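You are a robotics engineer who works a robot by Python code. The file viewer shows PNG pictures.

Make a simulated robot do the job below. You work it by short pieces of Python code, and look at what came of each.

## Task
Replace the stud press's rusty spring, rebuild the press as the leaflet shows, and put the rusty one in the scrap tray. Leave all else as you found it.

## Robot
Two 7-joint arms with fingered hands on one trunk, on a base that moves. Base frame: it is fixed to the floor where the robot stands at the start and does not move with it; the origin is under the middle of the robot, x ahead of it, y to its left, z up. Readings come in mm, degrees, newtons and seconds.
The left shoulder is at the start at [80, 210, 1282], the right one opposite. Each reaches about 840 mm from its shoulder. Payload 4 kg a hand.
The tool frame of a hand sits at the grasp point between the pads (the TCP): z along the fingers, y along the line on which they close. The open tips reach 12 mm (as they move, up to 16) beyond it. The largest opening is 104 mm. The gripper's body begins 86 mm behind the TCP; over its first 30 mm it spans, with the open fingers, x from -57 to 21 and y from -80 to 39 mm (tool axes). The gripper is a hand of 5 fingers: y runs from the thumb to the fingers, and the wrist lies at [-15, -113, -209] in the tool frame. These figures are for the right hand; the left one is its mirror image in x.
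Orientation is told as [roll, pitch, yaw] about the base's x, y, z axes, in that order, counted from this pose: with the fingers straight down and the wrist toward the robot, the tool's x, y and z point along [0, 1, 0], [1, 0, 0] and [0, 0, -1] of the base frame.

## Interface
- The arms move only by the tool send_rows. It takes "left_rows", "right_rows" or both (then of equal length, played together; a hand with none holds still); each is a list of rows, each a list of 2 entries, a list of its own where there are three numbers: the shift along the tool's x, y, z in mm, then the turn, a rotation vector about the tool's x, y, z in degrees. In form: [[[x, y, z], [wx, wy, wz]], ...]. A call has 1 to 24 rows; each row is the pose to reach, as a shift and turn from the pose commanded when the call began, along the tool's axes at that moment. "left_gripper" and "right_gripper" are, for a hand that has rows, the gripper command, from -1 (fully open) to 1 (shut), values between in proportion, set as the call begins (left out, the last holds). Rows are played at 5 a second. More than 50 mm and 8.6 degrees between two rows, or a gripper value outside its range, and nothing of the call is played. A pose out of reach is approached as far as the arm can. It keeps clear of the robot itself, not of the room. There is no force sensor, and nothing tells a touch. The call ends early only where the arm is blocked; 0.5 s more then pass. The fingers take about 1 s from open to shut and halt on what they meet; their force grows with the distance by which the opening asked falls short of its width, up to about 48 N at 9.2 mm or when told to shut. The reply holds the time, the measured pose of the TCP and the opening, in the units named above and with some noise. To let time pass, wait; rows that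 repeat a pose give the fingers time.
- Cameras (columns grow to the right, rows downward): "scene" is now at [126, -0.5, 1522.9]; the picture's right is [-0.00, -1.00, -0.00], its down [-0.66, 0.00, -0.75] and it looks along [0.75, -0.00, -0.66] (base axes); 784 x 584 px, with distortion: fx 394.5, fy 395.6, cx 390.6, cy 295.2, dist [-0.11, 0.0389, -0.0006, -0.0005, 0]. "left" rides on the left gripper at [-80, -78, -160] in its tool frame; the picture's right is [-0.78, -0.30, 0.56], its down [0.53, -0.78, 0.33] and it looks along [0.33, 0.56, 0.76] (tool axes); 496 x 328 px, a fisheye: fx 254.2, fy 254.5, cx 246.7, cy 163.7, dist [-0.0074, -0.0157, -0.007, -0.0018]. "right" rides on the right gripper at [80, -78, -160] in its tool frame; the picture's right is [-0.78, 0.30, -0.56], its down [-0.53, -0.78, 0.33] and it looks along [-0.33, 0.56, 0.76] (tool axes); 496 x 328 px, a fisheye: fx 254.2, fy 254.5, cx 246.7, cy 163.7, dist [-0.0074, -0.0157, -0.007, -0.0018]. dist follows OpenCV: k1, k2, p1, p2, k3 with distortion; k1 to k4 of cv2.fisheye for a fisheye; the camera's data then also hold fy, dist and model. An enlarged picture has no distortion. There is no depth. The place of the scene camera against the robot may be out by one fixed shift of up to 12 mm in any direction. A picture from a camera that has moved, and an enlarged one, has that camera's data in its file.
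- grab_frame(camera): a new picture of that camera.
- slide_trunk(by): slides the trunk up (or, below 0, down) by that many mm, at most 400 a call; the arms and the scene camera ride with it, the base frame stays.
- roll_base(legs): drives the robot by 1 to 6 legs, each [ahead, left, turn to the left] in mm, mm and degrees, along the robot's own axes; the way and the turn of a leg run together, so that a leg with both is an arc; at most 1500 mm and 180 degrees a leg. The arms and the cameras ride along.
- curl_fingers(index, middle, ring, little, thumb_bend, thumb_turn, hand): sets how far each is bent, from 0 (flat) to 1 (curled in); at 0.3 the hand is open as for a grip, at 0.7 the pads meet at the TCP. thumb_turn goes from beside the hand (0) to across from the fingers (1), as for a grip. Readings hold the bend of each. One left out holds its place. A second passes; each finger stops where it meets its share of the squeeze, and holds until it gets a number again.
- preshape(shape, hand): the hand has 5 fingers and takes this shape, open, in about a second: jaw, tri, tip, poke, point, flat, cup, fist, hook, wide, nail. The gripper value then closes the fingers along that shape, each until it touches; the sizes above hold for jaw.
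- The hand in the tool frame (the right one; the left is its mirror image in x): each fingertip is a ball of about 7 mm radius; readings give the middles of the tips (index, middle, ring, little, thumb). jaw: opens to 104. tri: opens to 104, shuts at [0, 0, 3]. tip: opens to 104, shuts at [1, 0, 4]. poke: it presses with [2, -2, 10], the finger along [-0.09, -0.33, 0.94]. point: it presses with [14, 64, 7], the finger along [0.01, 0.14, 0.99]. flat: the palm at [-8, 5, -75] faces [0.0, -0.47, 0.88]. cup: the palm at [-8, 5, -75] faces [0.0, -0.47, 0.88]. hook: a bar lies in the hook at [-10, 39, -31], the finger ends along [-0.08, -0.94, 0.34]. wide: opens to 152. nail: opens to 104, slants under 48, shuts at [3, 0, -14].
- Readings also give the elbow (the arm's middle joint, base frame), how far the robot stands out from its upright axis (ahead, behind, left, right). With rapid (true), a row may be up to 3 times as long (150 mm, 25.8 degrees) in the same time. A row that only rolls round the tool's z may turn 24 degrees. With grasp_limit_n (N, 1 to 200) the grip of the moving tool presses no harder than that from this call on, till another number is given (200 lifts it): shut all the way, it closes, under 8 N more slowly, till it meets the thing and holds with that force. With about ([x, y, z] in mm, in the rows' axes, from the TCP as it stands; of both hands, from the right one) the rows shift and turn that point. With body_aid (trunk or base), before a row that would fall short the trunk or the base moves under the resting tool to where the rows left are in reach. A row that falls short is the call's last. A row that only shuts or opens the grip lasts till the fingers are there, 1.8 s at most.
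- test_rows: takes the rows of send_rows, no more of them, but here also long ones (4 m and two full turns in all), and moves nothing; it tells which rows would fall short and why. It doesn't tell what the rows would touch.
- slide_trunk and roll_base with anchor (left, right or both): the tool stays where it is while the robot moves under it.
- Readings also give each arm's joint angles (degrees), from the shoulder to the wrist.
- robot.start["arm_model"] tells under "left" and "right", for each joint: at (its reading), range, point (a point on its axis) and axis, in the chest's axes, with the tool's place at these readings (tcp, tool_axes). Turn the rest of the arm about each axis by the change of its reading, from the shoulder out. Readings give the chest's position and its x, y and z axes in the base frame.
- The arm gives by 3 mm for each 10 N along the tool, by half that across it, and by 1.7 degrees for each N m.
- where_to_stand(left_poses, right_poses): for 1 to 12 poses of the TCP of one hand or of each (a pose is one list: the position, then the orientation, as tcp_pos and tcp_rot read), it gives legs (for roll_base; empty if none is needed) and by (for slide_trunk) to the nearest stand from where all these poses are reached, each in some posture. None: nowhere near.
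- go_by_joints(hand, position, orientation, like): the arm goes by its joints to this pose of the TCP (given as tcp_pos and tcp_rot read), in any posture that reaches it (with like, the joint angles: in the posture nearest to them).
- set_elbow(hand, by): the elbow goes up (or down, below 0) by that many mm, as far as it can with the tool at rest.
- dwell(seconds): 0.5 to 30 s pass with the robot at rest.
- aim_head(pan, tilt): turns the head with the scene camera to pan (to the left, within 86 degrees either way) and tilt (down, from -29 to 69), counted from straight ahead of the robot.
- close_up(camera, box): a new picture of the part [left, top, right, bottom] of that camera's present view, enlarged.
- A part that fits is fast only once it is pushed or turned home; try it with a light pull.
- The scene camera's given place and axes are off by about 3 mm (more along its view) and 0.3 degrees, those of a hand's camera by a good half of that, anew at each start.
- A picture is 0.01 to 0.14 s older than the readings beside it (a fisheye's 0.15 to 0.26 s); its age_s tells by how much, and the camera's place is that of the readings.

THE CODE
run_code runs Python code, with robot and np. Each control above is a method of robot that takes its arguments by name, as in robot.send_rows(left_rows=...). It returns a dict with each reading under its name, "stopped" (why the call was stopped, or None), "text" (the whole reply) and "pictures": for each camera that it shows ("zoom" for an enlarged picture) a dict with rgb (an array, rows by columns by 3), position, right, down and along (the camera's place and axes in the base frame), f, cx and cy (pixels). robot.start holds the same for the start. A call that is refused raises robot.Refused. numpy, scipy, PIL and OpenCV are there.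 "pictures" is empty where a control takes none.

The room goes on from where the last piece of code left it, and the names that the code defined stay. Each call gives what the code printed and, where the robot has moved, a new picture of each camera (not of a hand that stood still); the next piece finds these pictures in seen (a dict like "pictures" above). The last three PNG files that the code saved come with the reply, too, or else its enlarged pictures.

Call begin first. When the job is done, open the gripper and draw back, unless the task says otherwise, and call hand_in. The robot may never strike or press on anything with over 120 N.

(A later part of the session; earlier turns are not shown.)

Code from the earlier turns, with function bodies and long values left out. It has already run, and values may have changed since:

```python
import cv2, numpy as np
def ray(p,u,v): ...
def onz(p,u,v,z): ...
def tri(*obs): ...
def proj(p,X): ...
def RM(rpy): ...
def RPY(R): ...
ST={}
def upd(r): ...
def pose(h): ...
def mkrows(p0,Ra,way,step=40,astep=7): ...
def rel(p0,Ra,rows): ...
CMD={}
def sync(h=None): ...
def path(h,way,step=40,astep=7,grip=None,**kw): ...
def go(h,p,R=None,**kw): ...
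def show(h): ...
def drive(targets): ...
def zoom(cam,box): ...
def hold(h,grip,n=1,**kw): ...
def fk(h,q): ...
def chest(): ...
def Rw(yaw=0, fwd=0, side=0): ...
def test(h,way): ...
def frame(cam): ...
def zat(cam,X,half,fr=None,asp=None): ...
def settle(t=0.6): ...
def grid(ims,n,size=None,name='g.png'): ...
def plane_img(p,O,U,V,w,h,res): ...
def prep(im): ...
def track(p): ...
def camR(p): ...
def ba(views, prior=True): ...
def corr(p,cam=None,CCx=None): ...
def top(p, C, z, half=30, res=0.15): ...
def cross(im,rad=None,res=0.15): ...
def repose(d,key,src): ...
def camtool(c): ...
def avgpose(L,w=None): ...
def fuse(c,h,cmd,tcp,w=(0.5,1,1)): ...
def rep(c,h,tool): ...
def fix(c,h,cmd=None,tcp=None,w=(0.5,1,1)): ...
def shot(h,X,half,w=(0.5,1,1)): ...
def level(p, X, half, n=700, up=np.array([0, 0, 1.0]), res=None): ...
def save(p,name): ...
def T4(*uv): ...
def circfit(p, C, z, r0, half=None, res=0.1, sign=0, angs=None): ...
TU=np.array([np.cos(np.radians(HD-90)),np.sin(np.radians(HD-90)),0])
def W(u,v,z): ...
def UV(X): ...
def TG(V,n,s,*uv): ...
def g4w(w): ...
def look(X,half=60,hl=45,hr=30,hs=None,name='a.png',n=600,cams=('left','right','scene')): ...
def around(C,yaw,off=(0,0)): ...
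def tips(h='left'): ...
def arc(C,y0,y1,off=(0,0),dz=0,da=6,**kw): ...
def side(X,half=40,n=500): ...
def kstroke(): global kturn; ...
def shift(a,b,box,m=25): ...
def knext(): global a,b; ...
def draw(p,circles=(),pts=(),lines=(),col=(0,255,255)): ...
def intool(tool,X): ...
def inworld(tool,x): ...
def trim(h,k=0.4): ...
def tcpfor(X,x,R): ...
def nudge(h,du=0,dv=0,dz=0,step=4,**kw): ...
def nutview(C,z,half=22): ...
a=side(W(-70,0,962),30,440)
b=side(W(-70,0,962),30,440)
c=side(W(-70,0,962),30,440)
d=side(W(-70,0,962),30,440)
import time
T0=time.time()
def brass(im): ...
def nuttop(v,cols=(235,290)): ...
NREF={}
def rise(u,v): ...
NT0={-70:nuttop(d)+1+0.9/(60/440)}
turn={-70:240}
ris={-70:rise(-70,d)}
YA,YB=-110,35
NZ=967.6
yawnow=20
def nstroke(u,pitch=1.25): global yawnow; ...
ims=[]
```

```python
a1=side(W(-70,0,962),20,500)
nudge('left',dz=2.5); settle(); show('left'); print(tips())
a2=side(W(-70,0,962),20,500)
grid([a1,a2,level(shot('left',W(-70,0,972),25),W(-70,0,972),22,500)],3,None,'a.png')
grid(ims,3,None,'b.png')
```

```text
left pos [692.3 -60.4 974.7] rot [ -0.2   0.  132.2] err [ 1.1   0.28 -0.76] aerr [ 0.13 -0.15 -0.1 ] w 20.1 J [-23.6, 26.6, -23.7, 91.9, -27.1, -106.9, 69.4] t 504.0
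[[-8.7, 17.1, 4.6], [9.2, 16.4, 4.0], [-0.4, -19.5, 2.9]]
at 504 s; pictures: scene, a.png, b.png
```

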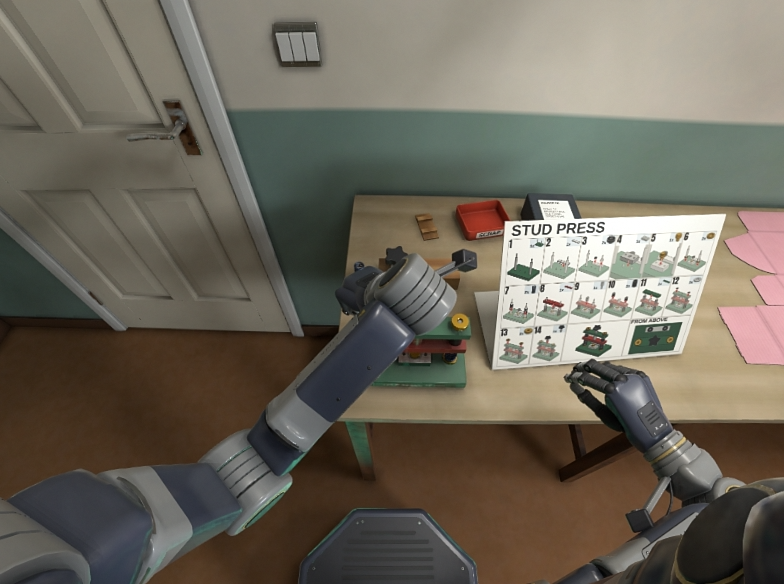

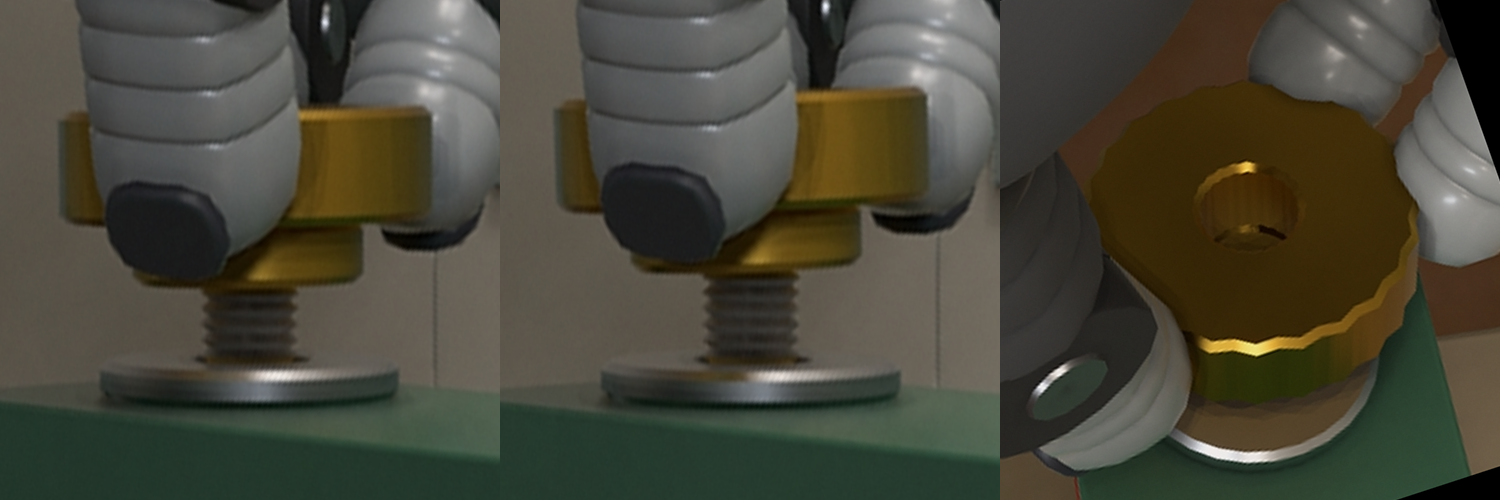

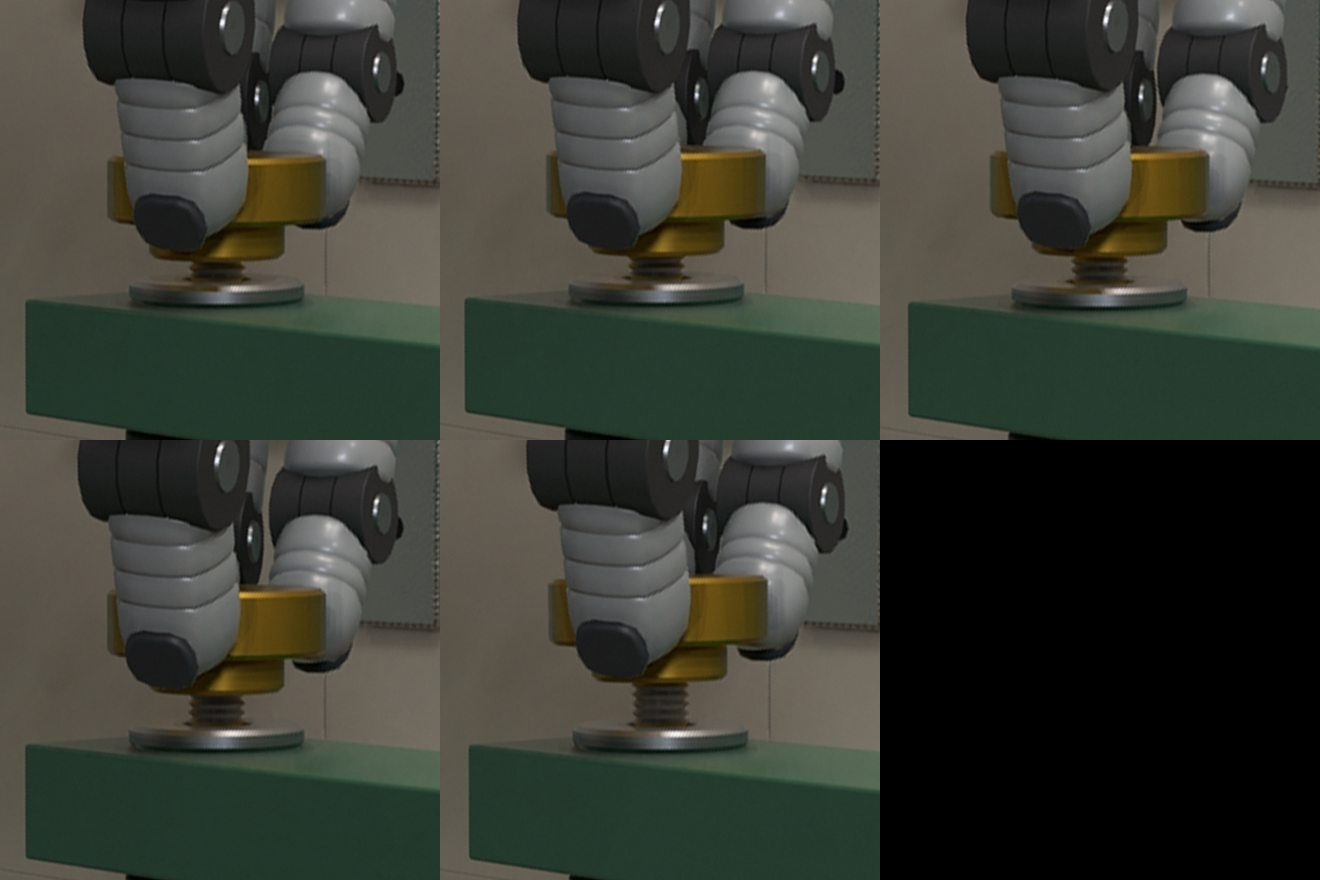

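```python
nudge('left',dz=8,step=1.5); settle(); a1=side(W(-70,0,968),25,500); show('left')
nudge('left',dz=12,step=3); settle(); a2=side(W(-70,0,975),25,500); show('left'); print(tips())
grid([a1,a2,level(shot('left',W(-70,0,975),32),W(-70,0,975),28,500)],3,None,'a.png')
```

```text
left pos [690.6 -59.5 983.5] rot [ -0.1   0.1 132.1] err [-0.6   1.18  0.04] aerr [-0.01 -0.14 -0.2 ] w 20.3 J [-23.5, 27.4, -23.6, 92.7, -27.0, -108.2, 68.3] t 506.0
left pos [691.1 -60.7 994.9] rot [ -0.1   0.1 132. ] err [-0.1  -0.02 -0.56] aerr [-0.01 -0.14 -0.3 ] w 20.3 J [-23.8, 28.8, -23.4, 93.5, -26.9, -110.1, 67.4] t 507.7
[[-8.4, 16.8, 4.0], [10.3, 18.4, 3.7], [0.4, -19.1, 2.6]]
at 508 s; pictures: scene, left, a.png
```

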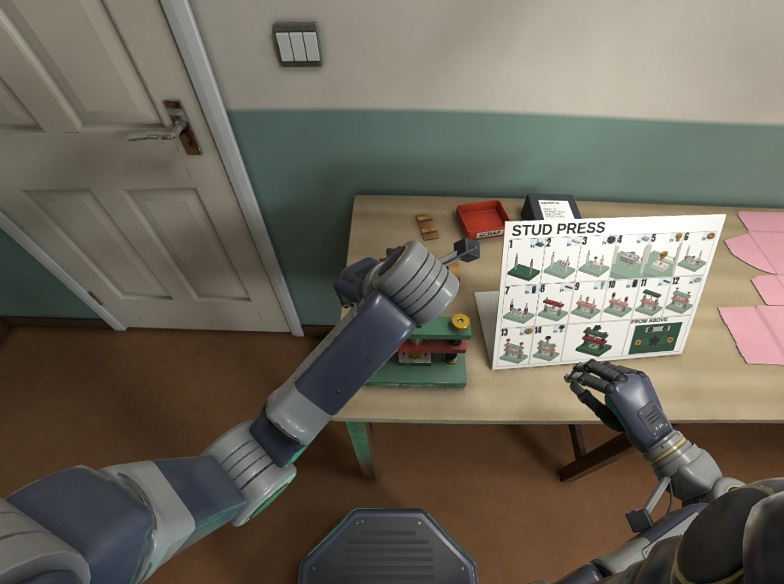

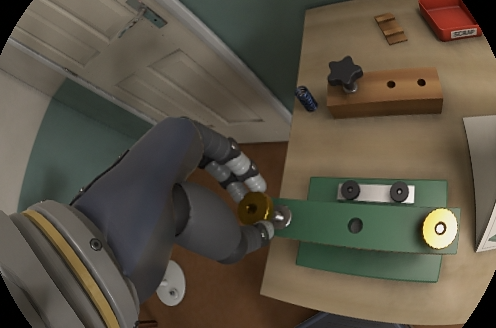

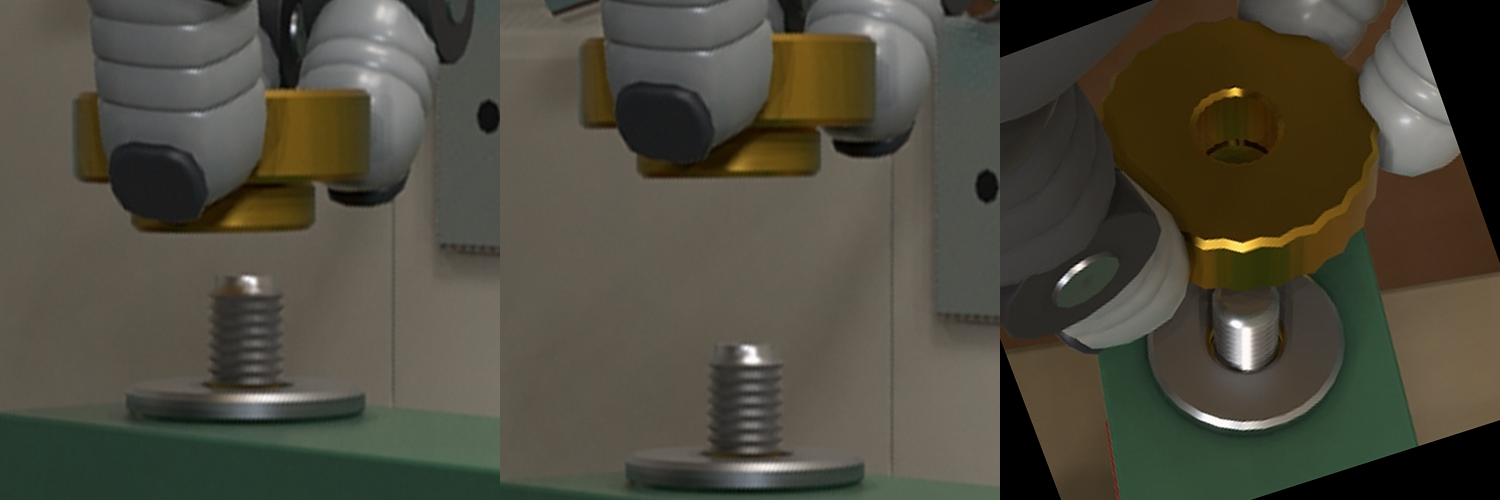

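```python
NUT1=W(-115,112,0)
way=[(W(-70,0,1015),None),(W(-115,112,1015),Rw(-60)),(W(-115,112,900),None),(W(-115,112,825),None)]
t=test('left',way+[(W(-115,112,812),None)]); print(t)
if t.startswith('every'):
    path('left',way[:3],step=25); settle(); trim('left'); show('left')
    V=look(W(-115,60,950),130,n=500,cams=('right','scene'))
```

```text
every row is in reach
left fingertips at the last pose, as now bent (base frame): [[650.0, 48.0, 808.0], [641.0, 63.0, 808.0], [614.0, 62.0, 877.0], [605.0, 70.0, 883.0], [617.0, 33.0, 809.0]]
left pos [632.6  44.  900.4] rot [ 0.1  0.  37.2] err [ 0.   -0.33  0.61] aerr [ 0.04  0.01 -0.07] w 20.3 J [5.2, 35.8, -19.4, 62.1, 39.8, -72.0, -52.4] t 513.3
at 513 s; pictures: scene, left, a.png
```

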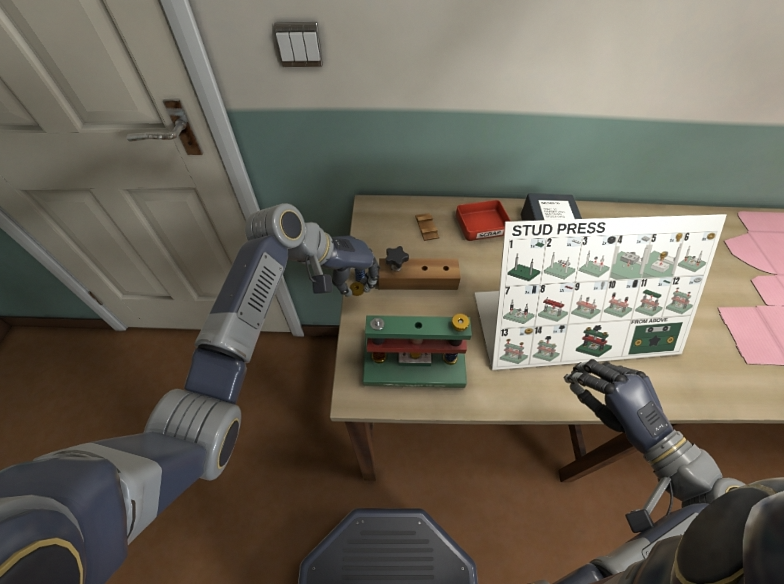

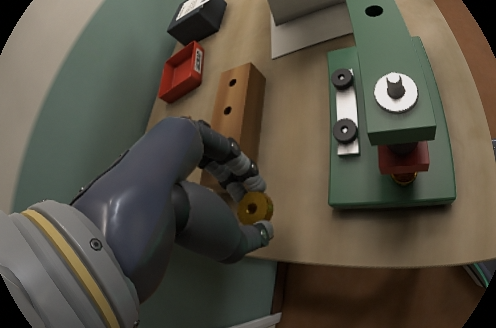

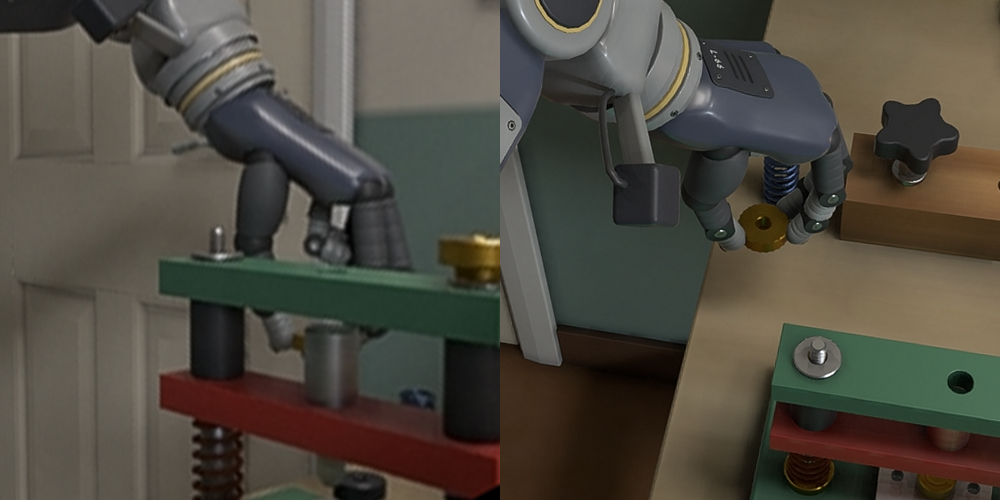

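```python
go('left',W(-115,112,830),step=15); go('left',W(-115,112,816),step=3); settle(); show('left')
V=look(W(-115,112,808),35,n=500)
print(UV(V[0]['tool'][0]))
```

```text
left pos [632.7  45.1 815.6] rot [ 0.1  0.  37.2] err [-0.1   0.92 -0.4 ] aerr [ 0.04  0.01 -0.07] w 20.3 J [3.0, 34.7, -18.5, 47.4, 43.1, -59.4, -62.1] t 516.7
[-115.37  112.31  815.1 ]
at 517 s; pictures: scene, left, a.png
```

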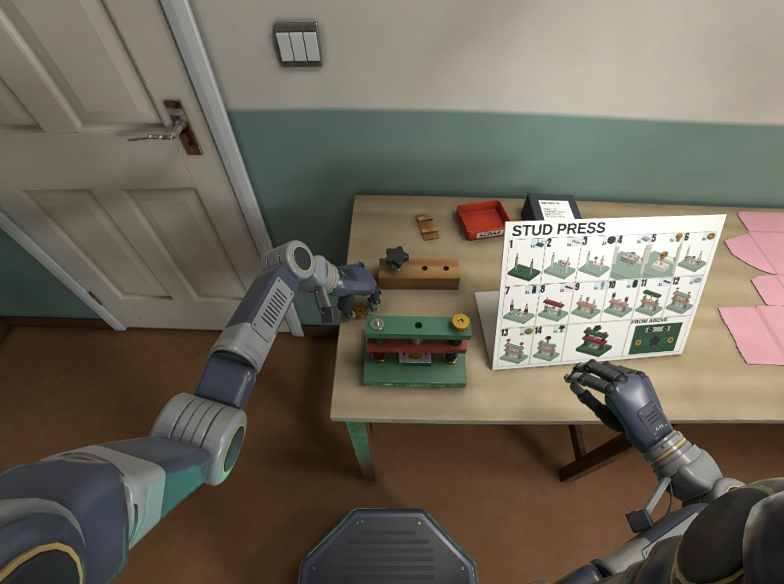

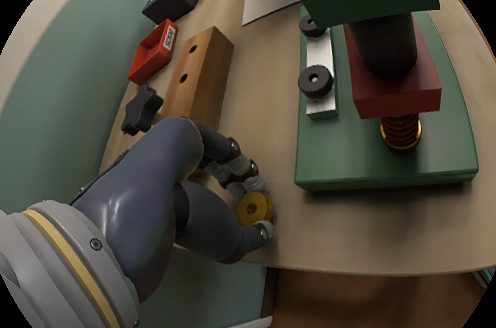

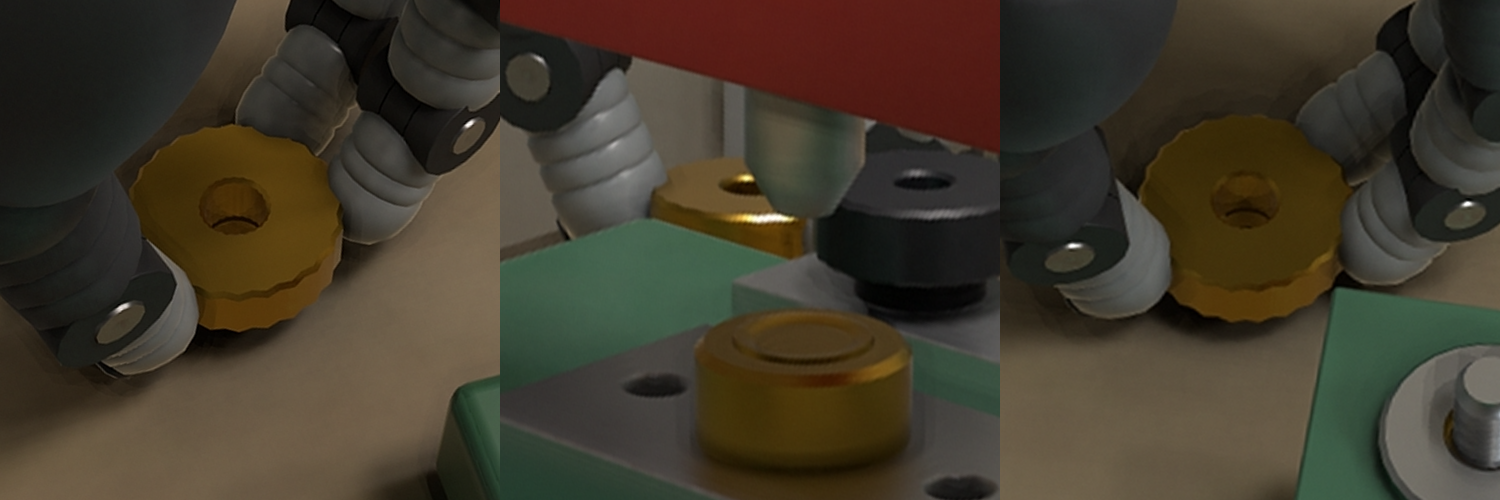

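```python
a=side(W(-115,112,812),30,400)
nudge('left',dz=-2.5,step=1); settle(); b=side(W(-115,112,812),30,400); show('left')
hold('left',g4w(44),4); settle(); c=side(W(-115,112,812),30,400)
nudge('left',dz=25,step=6); settle()
p=shot('left',W(-115,112,814),28)
cf=circfit(p,W(-115,112,0),814.8,4.7); print(UV([*cf[:2],0]),cf[2])
grid([a,b,c,cross(top(p,W(-115,112,0),814.8,20,0.1),[14.5],0.1)],4,None,'a.png')
go('left',W(-115,112,1020),step=30); show('left')
```

```text
left pos [632.4  43.9 814.1] rot [ 0.1  0.  37.2] err [-0.4  -0.28  0.6 ] aerr [ 0.04  0.01 -0.07] w 20.3 J [3.0, 34.7, -18.5, 47.1, 43.2, -59.2, -62.4] t 518.1
[-117.09  113.42    0.  ] 4.873980150945431
left pos [ 632.9   44.3 1020.2] rot [ 0.1  0.  37.2] err [0.1  0.12 0.2 ] aerr [ 0.04  0.01 -0.07] w 43.8 J [6.1, 44.5, -19.7, 73.5, 40.8, -87.9, -40.9] t 524.3
at 524 s; pictures: scene, left, a.png
```

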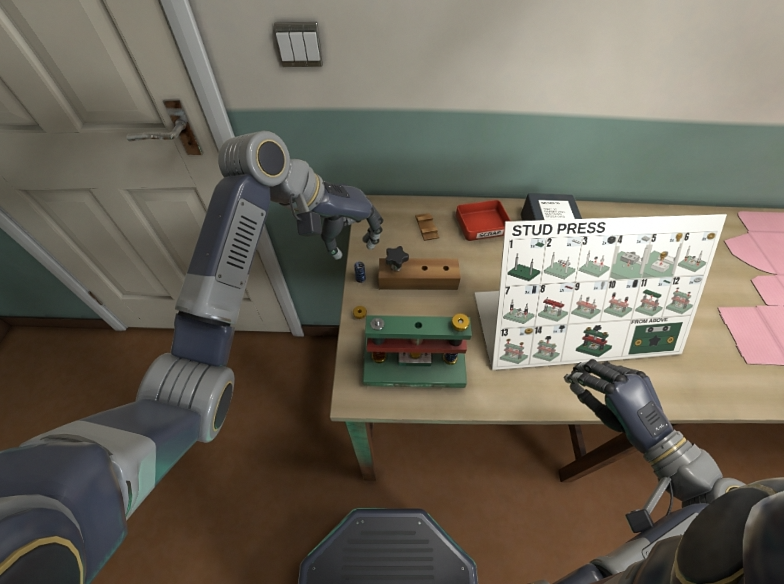

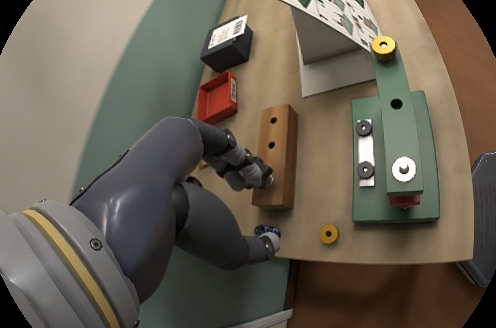

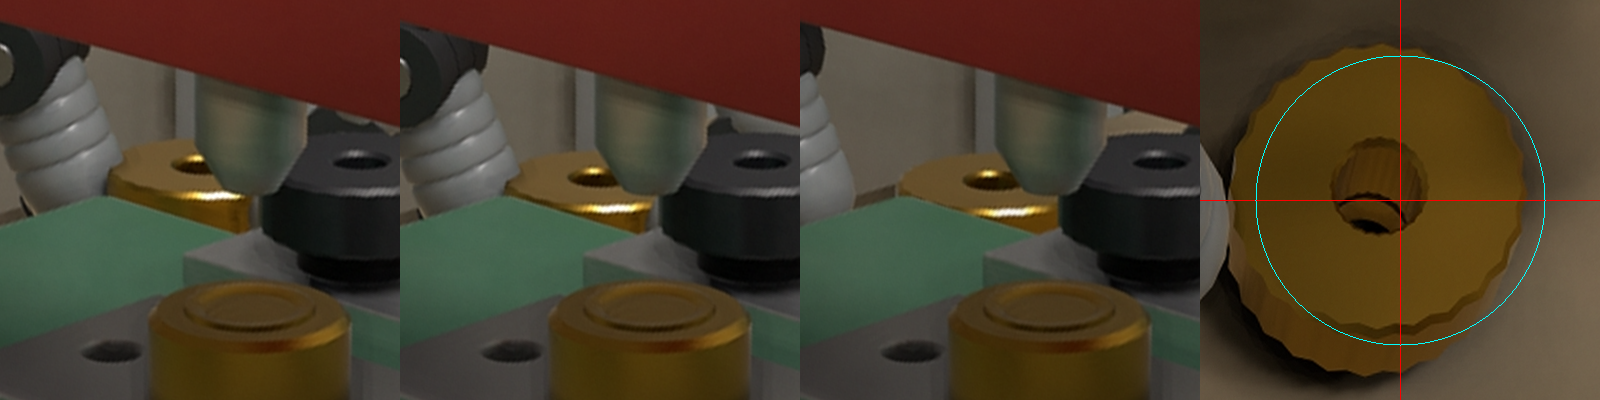

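```python
NUT1=W(-117.1,113.4,814.6); TZ=800.5
go('left',W(-110,-30,1030),Rw(-60))
x,y,h=ST['robot x, y, heading']; T=np.array([x,y,0])+TU*125
drive([(T[0],T[1],h)]); settle(); sync(); trim('left',1); trim('right',1)
print(UV(CMD['left'][0]),UV(CMD['right'][0]),UV(ST['chest position']))
OBS=(W(270,-90,950),Rw(35,50))
t=test('right',[OBS]); print(t)
if t.startswith('every'):
    go('right',*OBS); settle(); trim('right'); show('right')
for lo,hi in((-110,35),): print(test('left',[(W(70,0,1000),Rw(lo)),(W(70,0,968),Rw(lo)),(W(70,0,968),Rw(hi))]))
```

```text
[899.8, -497.4, 98.2]
[  14.67  -30.66 1030.12] [ 374.15 -101.52  949.61] [  79.71 -456.73 1311.8 ]
every row is in reach
right fingertips at the last pose, as now bent (base frame): [[1027.0, -106.0, 955.0], [1040.0, -95.0, 955.0], [1089.0, -124.0, 980.0], [1102.0, -121.0, 984.0], [1043.0, -110.0, 940.0]]
right pos [1039.8 -106.3  951.3] rot [  0.4 -50.  131.7] err [0.03 0.47 0.77] aerr [-0.11  0.14 -0.19] w 5.3 J [42.1, -23.2, 6.3, 100.5, 91.3, -81.5, -102.1] t 529.9
every row is in reach
left fingertips at the last pose, as now bent (base frame): [[817.0, -17.0, 965.0], [804.0, -27.0, 964.0], [817.0, -66.0, 1023.0], [809.0, -74.0, 1030.0], [851.0, -66.0, 965.0]]
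at 530 s; pictures: scene, right, left
```

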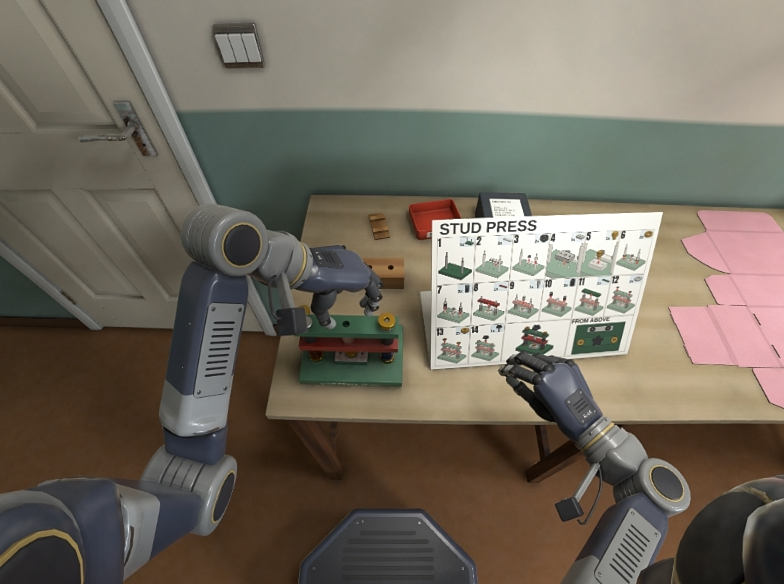

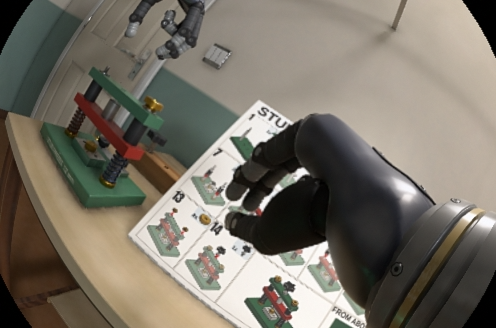

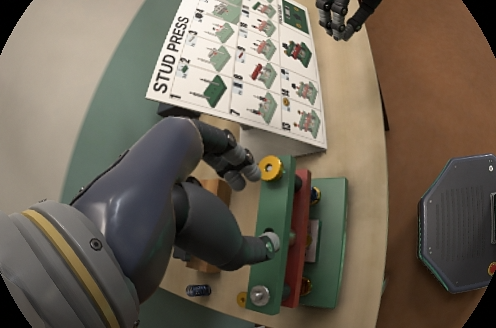

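```python
go('left',W(70,0,1000),Rw(-110),step=25); settle(); trim('left')
p=shot('left',W(70,0,967),28); cf=circfit(p,W(70,0,0),967.5,4.7); print(UV([*cf[:2],0]),cf[2])
go('left',*around(W(70,0,NZ),-110,(0,0.7)),step=6); settle(); show('left')
n0,p=nutview(70,967.5); cf=circfit(p,W(70,0,0),967.5,4.7); print(UV([*cf[:2],0]),cf[2],UV(p['tool'][0]))
a=side(W(70,0,962),30,440)
hold('left',1,4); settle(); print(tips()); b=side(W(70,0,962),30,440)
grid([n0,a,b],3,(440,440),'a.png')
```

```text
[71.2  -0.31  0.  ] 4.6411608776764375
left pos [830.  -43.1 967.8] rot [  0.    0.1 -12.7] err [-1.22  0.46  0.2 ] aerr [0.02 0.1  0.  ] w 43.8 J [2.2, 40.2, -27.7, 71.3, 55.9, -101.2, -76.2] t 534.8
[70.75  0.17  0.  ] 4.836001861333782 [ 69.85  -0.19 967.91]
[[-8.8, 17.7, 3.0], [8.8, 17.7, 3.8], [-1.0, -18.6, 3.2]]
at 538 s; pictures: scene, left, a.png
```

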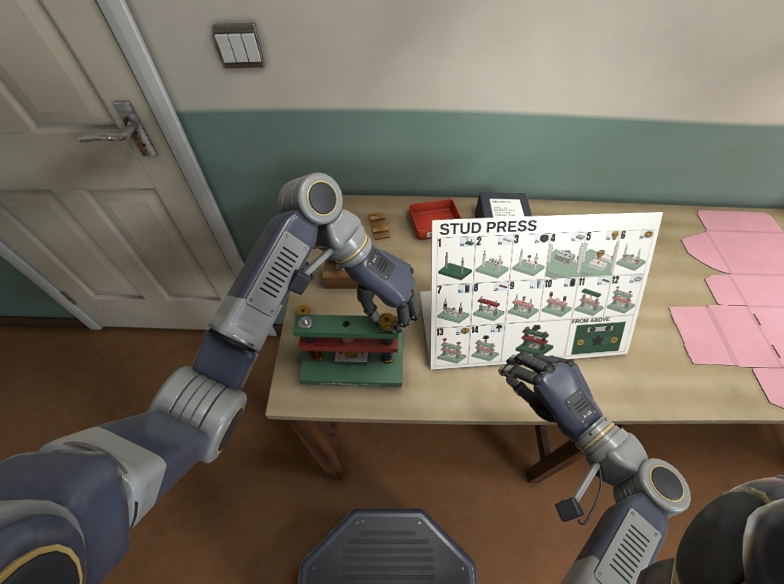

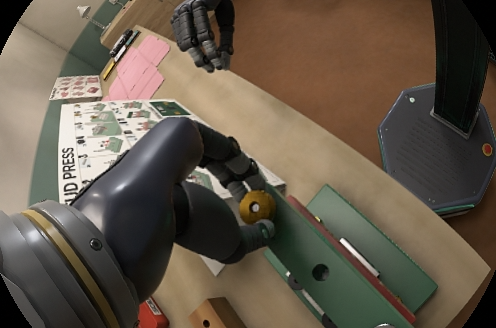

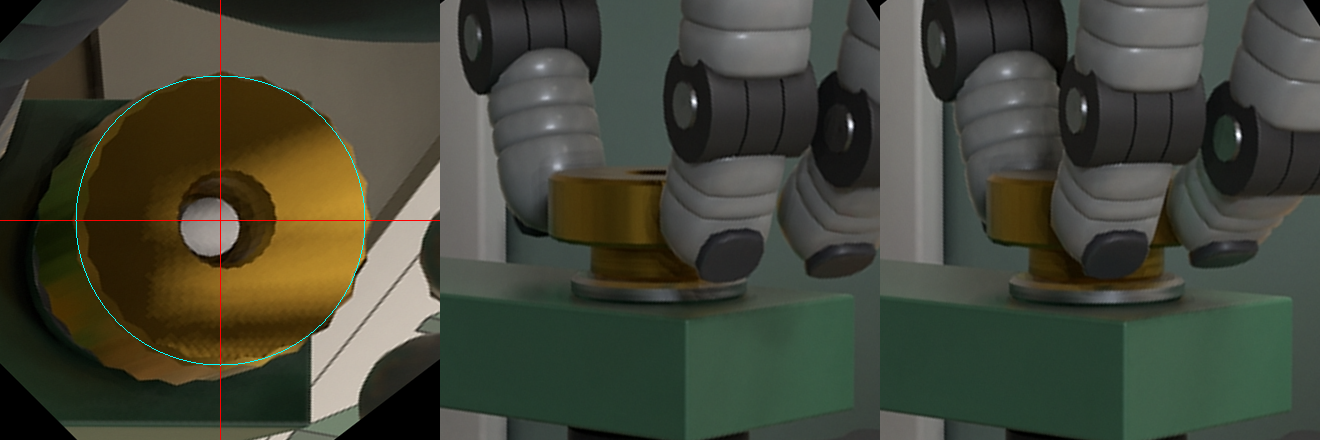

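```python
NREF[70]=a; NT0[70]=nuttop(a,(130,180)); print(NT0)
arc(W(70,0,NZ),YA,YB,(0,0.7),dz=0.5,da=5); turn[70]=145; yawnow=YB; settle(); show('left')
v=side(W(70,0,962),30,440); print(rise(70,v)); ims=[v]
NT0[70]-=(rise(70,v)-0.5)/(60/440)
while turn[70]<1300:
    ims.append(nstroke(70))
    if abs(ris[70]-turn[70]*1.25/360)>1.0: break
grid(ims,3,None,'a.png')
```

```text
{-70: np.float64(187.05956950687343), 70: np.float64(178.7581165096447)}
left pos [830.5 -43.1 967.9] rot [ -0.3  -0.1 132.1] err [ 0.44 -0.21 -0.2 ] aerr [ 0.28 -0.16 -0.2 ] w 20.2 J [-25.8, 27.7, -24.1, 89.0, -26.9, -106.5, 72.2] t 544.8
-9.64944902372046
290 1.01 9.99 w 20.1 err [ 0.14 -0.51  0.09]
at 558 s; pictures: scene, left, a.png
```

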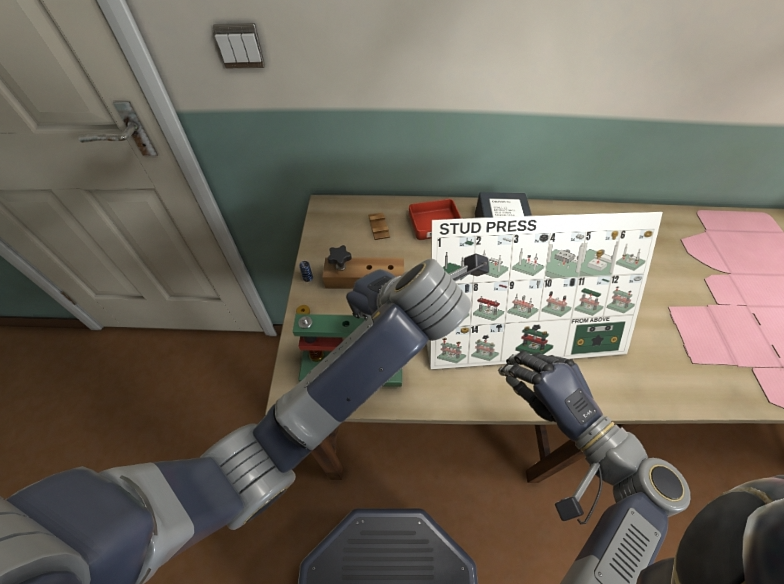

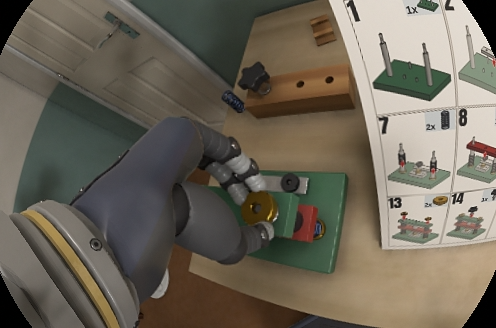

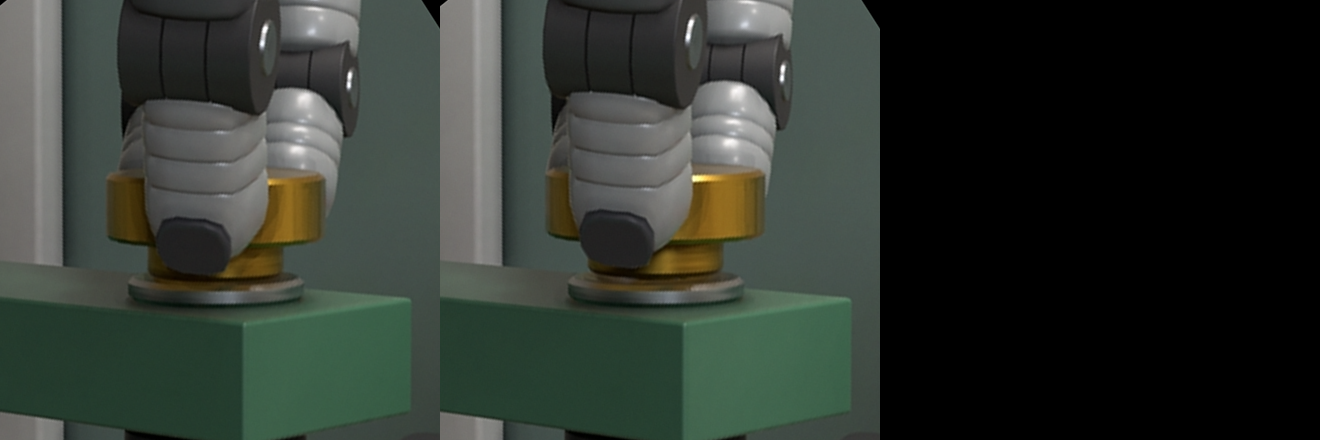

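```python
COLS={-70:(250,300),70:(278,315)}
def rise(u,v):
    s=shift(NREF[u],v,(10,320,200,435) if u<0 else (200,330,430,435),m=15)
    return (NT0[u]-(nuttop(v,COLS[u])-s[1]))*60/440
NT0[70]-=(rise(70,ims[0])-0.5)/(60/440); print(rise(70,ims[1]))
ims=[]
while turn[70]<1300:
    ims.append(nstroke(70))
    if abs(ris[70]-turn[70]*1.25/360)>1.0: break
grid(ims[-3:],3,None,'a.png')
```

```text
1.0439854027025888
435 1.51 1.5 w 19.9 err [ 0.24 -0.81  0.99]
580 2.01 2.08 w 19.2 err [ 0.44 -1.21 -0.31]
725 2.52 2.49 w 20.3 err [-0.36 -1.81  2.08]
870 3.02 3.06 w 20.1 err [ 1.14 -1.11  1.48]
1015 3.52 3.61 w 21.7 err [ 1.04 -1.71  1.38]
1160 4.03 4.03 w 19.2 err [-0.06 -1.51  0.17]
1305 4.53 4.79 w 20.7 err [ 0.64 -0.41  1.07]
at 652 s; pictures: scene, a.png
```

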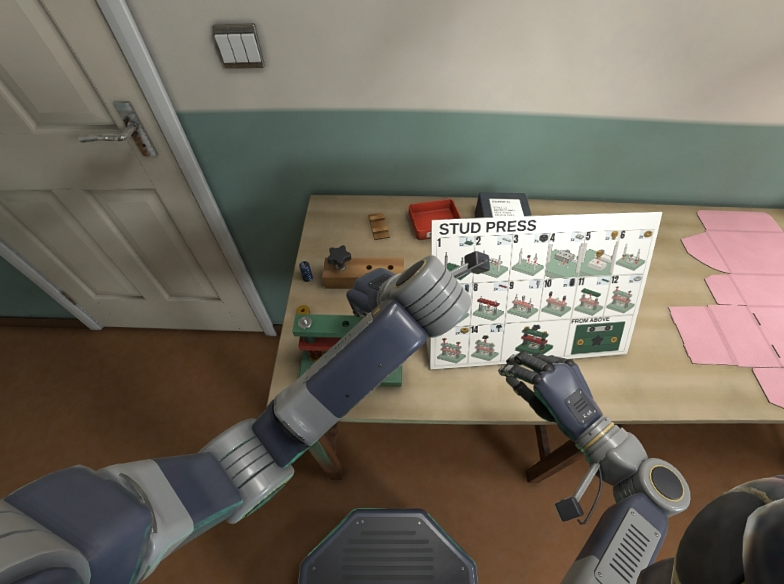

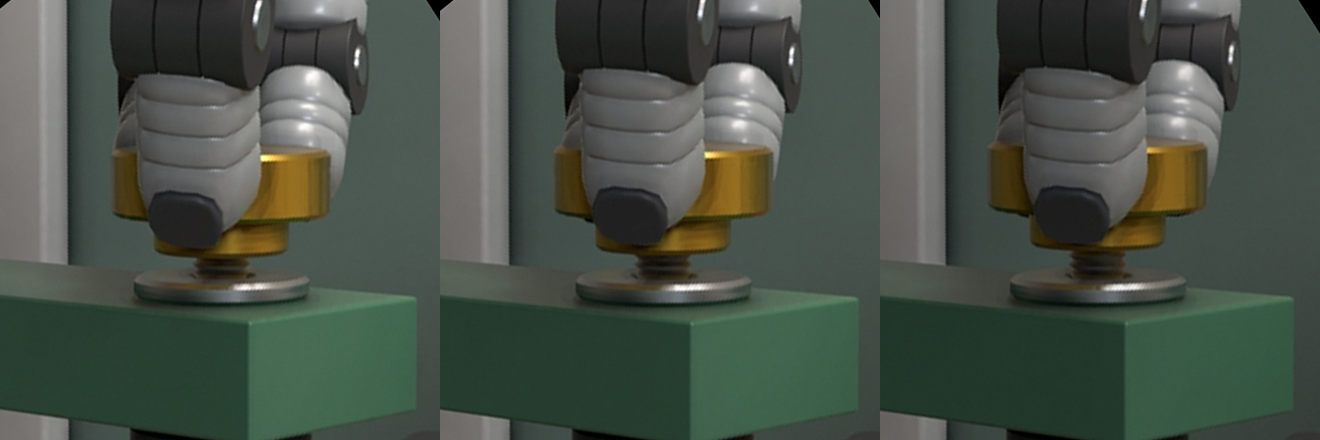

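```python
v1=nstroke(70)
nudge('left',dz=2.5); settle(); v2=side(W(70,0,962),30,440); print(rise(70,v2)); show('left')
grid([v1,v2],2,None,'a.png')
```

```text
1450 5.03 5.29 w 21.2 err [-0.66 -1.81  0.77]
5.195145596440888
left pos [829.2 -45.1 973.9] rot [ -0.1  -0.2 132.4] err [-0.86 -2.21 -1.23] aerr [0.22 0.06 0.1 ] w 20.3 J [-22.6, 29.0, -28.9, 89.4, -24.8, -108.3, 73.6] t 665.7
at 666 s; pictures: scene, a.png
```

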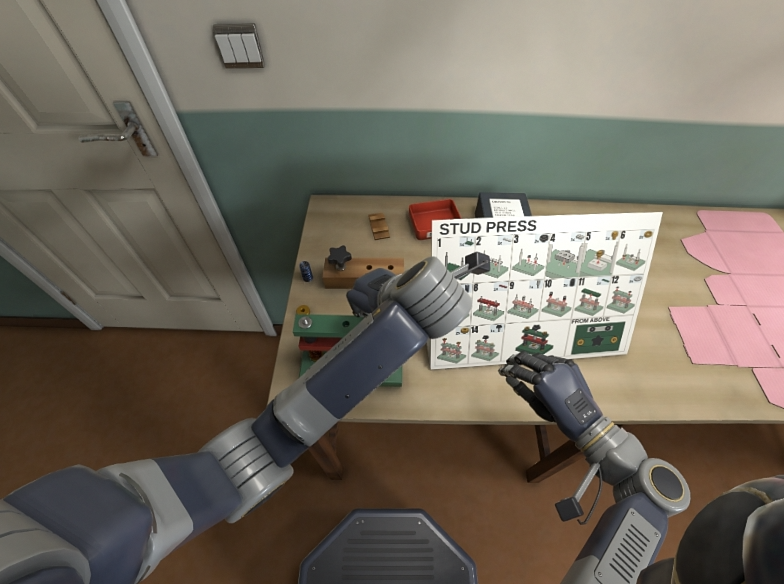

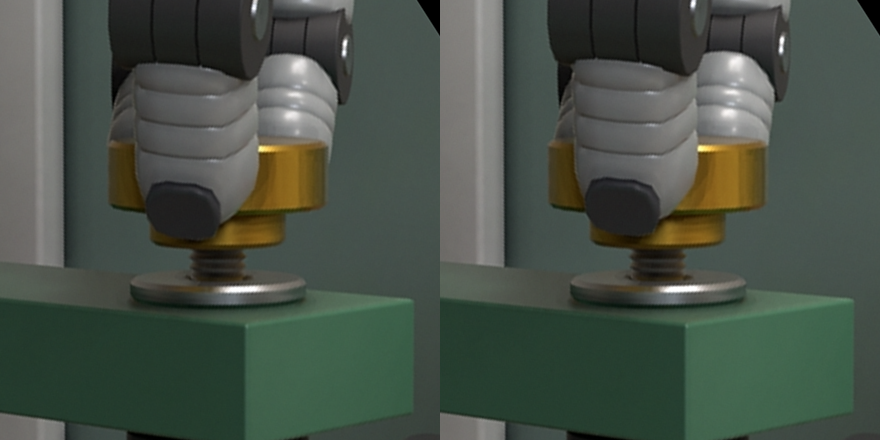

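```python
nudge('left',dz=-2.5)
v1=nstroke(70)
nudge('left',dz=2.5); settle(); v2=side(W(70,0,962),30,440); print(rise(70,v2)); show('left')
grid([v1,v2],2,None,'a.png')
```

```text
1595 5.54 5.96 w 20.7 err [-0.56 -0.31  1.06]
7.893041820162315
left pos [831.1 -44.5 976.6] rot [ -0.2   0.  132.2] err [ 1.04 -1.61  0.96] aerr [ 0.13 -0.15 -0.1 ] w 20.8 J [-22.1, 29.3, -29.3, 89.5, -24.1, -108.5, 73.5] t 680.4
at 680 s; pictures: scene, a.png
```

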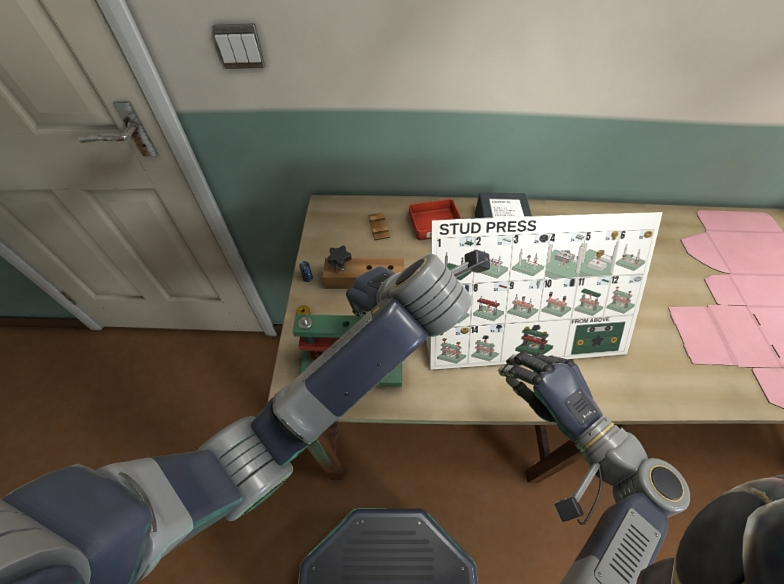

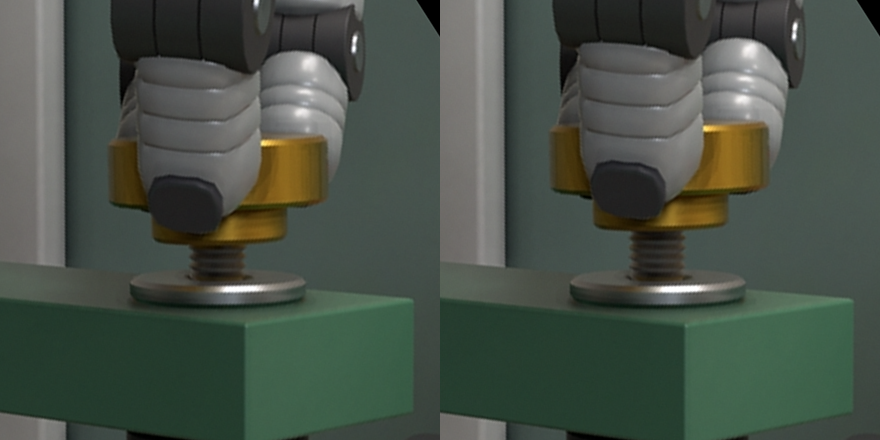

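```python
nudge('left',dz=8,step=1.5); nudge('left',dz=14,step=4); settle()
a=side(W(70,0,975),30,440); NUTB=(a,fuse(frame('left'),'left',CMD['left'],pose('left')))
print(UV(NUTB[1][0]))
OBS2=(W(460,-100,930),Rw(45,40))
t=test('right',[OBS2]); print(t)
way=[(W(70,0,1010),None),(W(128,-78,1010),Rw(-10)),(W(128,-78,835),None)]
t2=test('left',way+[(W(128,-78,812),None)]); print(t2)
if t.startswith('every') and t2.startswith('every'):
    go('right',*OBS2); settle(); trim('right'); show('right')
    path('left',way,step=25); settle(); trim('left'); show('left')
    b=side(W(128,-78,815),30,440)
    grid([a,b],2,None,'a.png')
```

```text
[ 69.2    0.91 998.06]
every row is in reach
right fingertips at the last pose, as now bent (base frame): [[1216.0, -94.0, 933.0], [1227.0, -81.0, 933.0], [1277.0, -98.0, 968.0], [1288.0, -93.0, 973.0], [1235.0, -97.0, 921.0]]
every row is in reach
left fingertips at the last pose, as now bent (base frame): [[908.0, -97.0, 809.0], [890.0, -96.0, 809.0], [873.0, -117.0, 878.0], [861.0, -118.0, 883.0], [897.0, -134.0, 809.0]]
right pos [1229.4  -91.2  929. ] rot [ -0.3 -40.2 142.3] err [-0.55  1.17 -0.57] aerr [ 0.17  0.01 -0.17] w 5.3 J [61.1, 15.9, 12.6, 70.4, 70.5, -115.0, -101.0] t 687.0
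left pos [ 897.2 -114.2  834. ] rot [-0.1  0.1 87.3] err [-0.33 -0.56 -0.96] aerr [-0.05 -0.07 -0.01] w 20.4 J [-13.8, 4.2, -39.1, 89.4, -23.4, -65.6, 47.0] t 691.1
at 691 s; pictures: scene, right, left, a.png
```

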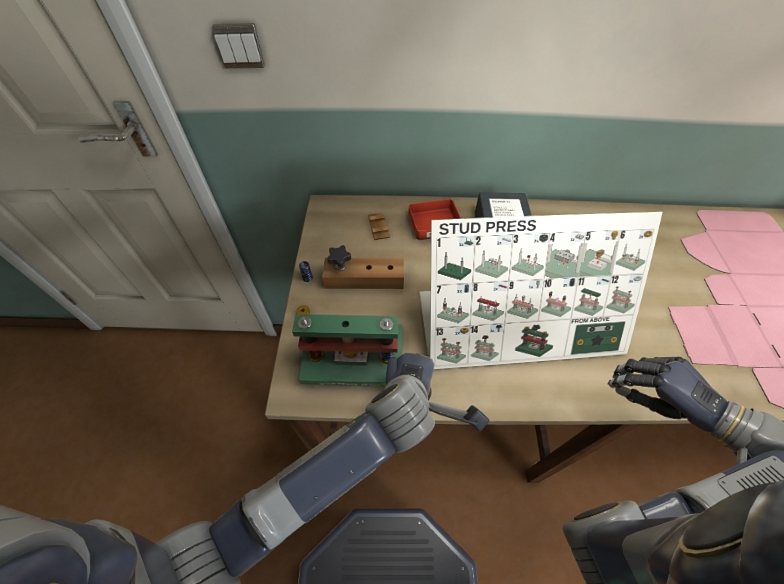

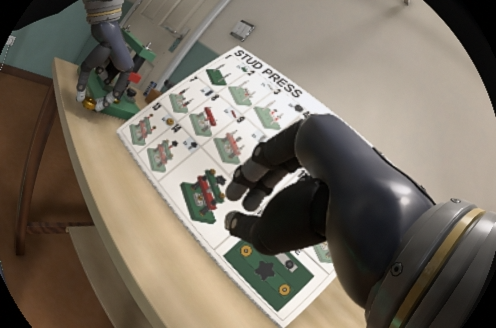

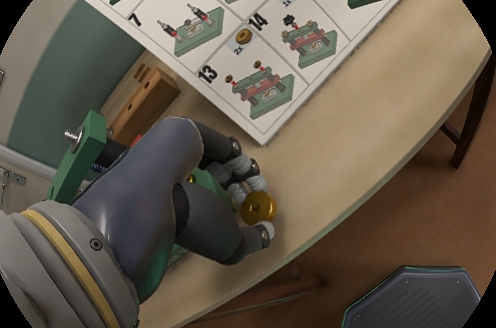

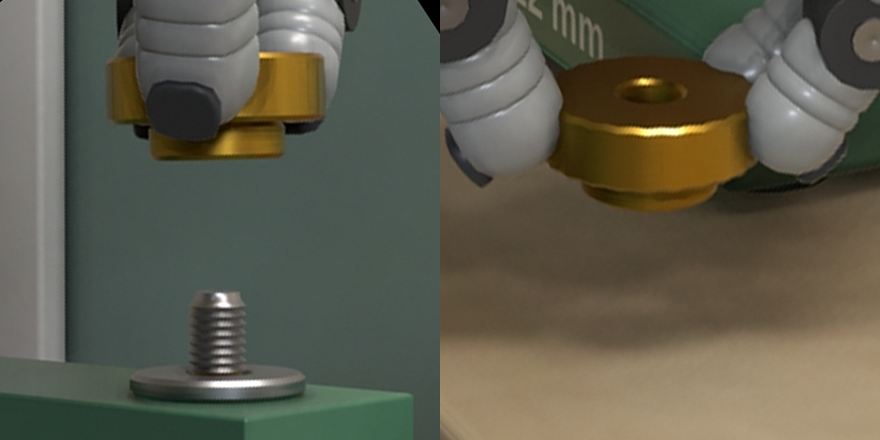

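```python
go('left',W(128,-78,815.3),step=3); settle(); show('left'); a=side(W(128,-78,808),30,400)
hold('left',g4w(44),4); settle(); b=side(W(128,-78,808),30,400)
nudge('left',dz=25,step=6); settle()
p=shot('left',W(128,-78,814),28)
cf=circfit(p,W(128,-78,0),814.8,4.7); print(UV([*cf[:2],0]),cf[2]); NUT2=np.array([*cf[:2],814.8])
c=cross(top(p,W(128,-78,0),814.8,20,0.1),[14.5],0.1)
path('left',[(W(128,-78,1010),None),(W(70,0,1010),Rw(-40))],step=30)
go('right',*OBS); settle(); trim('right'); trim('left')
upd(robot.preshape(shape='nail',hand='left')); hold('left',g4w(36),5); settle(); show('left'); print(tips())
d=side(W(70,0,1015),45,600)
grid([a,b,c],3,None,'a.png'); save(draw(d,pts=[pose('left')[0]]),'b.png')
```

```text
left pos [ 897.7 -113.7  815.6] rot [-0.1  0.1 87.3] err [-0.27 -0.3   0.3 ] aerr [-0.05 -0.07 -0.01] w 20.1 J [-13.9, 4.0, -39.0, 85.7, -24.2, -62.1, 48.7] t 693.3
[128.17 -79.64   0.  ] 4.8578511749510005
left pos [ 831.9  -43.9 1011.4] rot [ 0.  -0.1 57.3] err [ 1.2  -0.37  1.06] aerr [ 0.07 -0.05 -0.04] w 36.6 J [2.2, 25.0, -30.5, 104.2, 18.9, -88.0, -5.2] t 707.0
[[-1.8, 25.2, -13.8], [9.0, -2.2, -47.0], [-2.0, -26.4, -15.4]]
at 707 s; pictures: scene, right, left, a.png, b.png
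```

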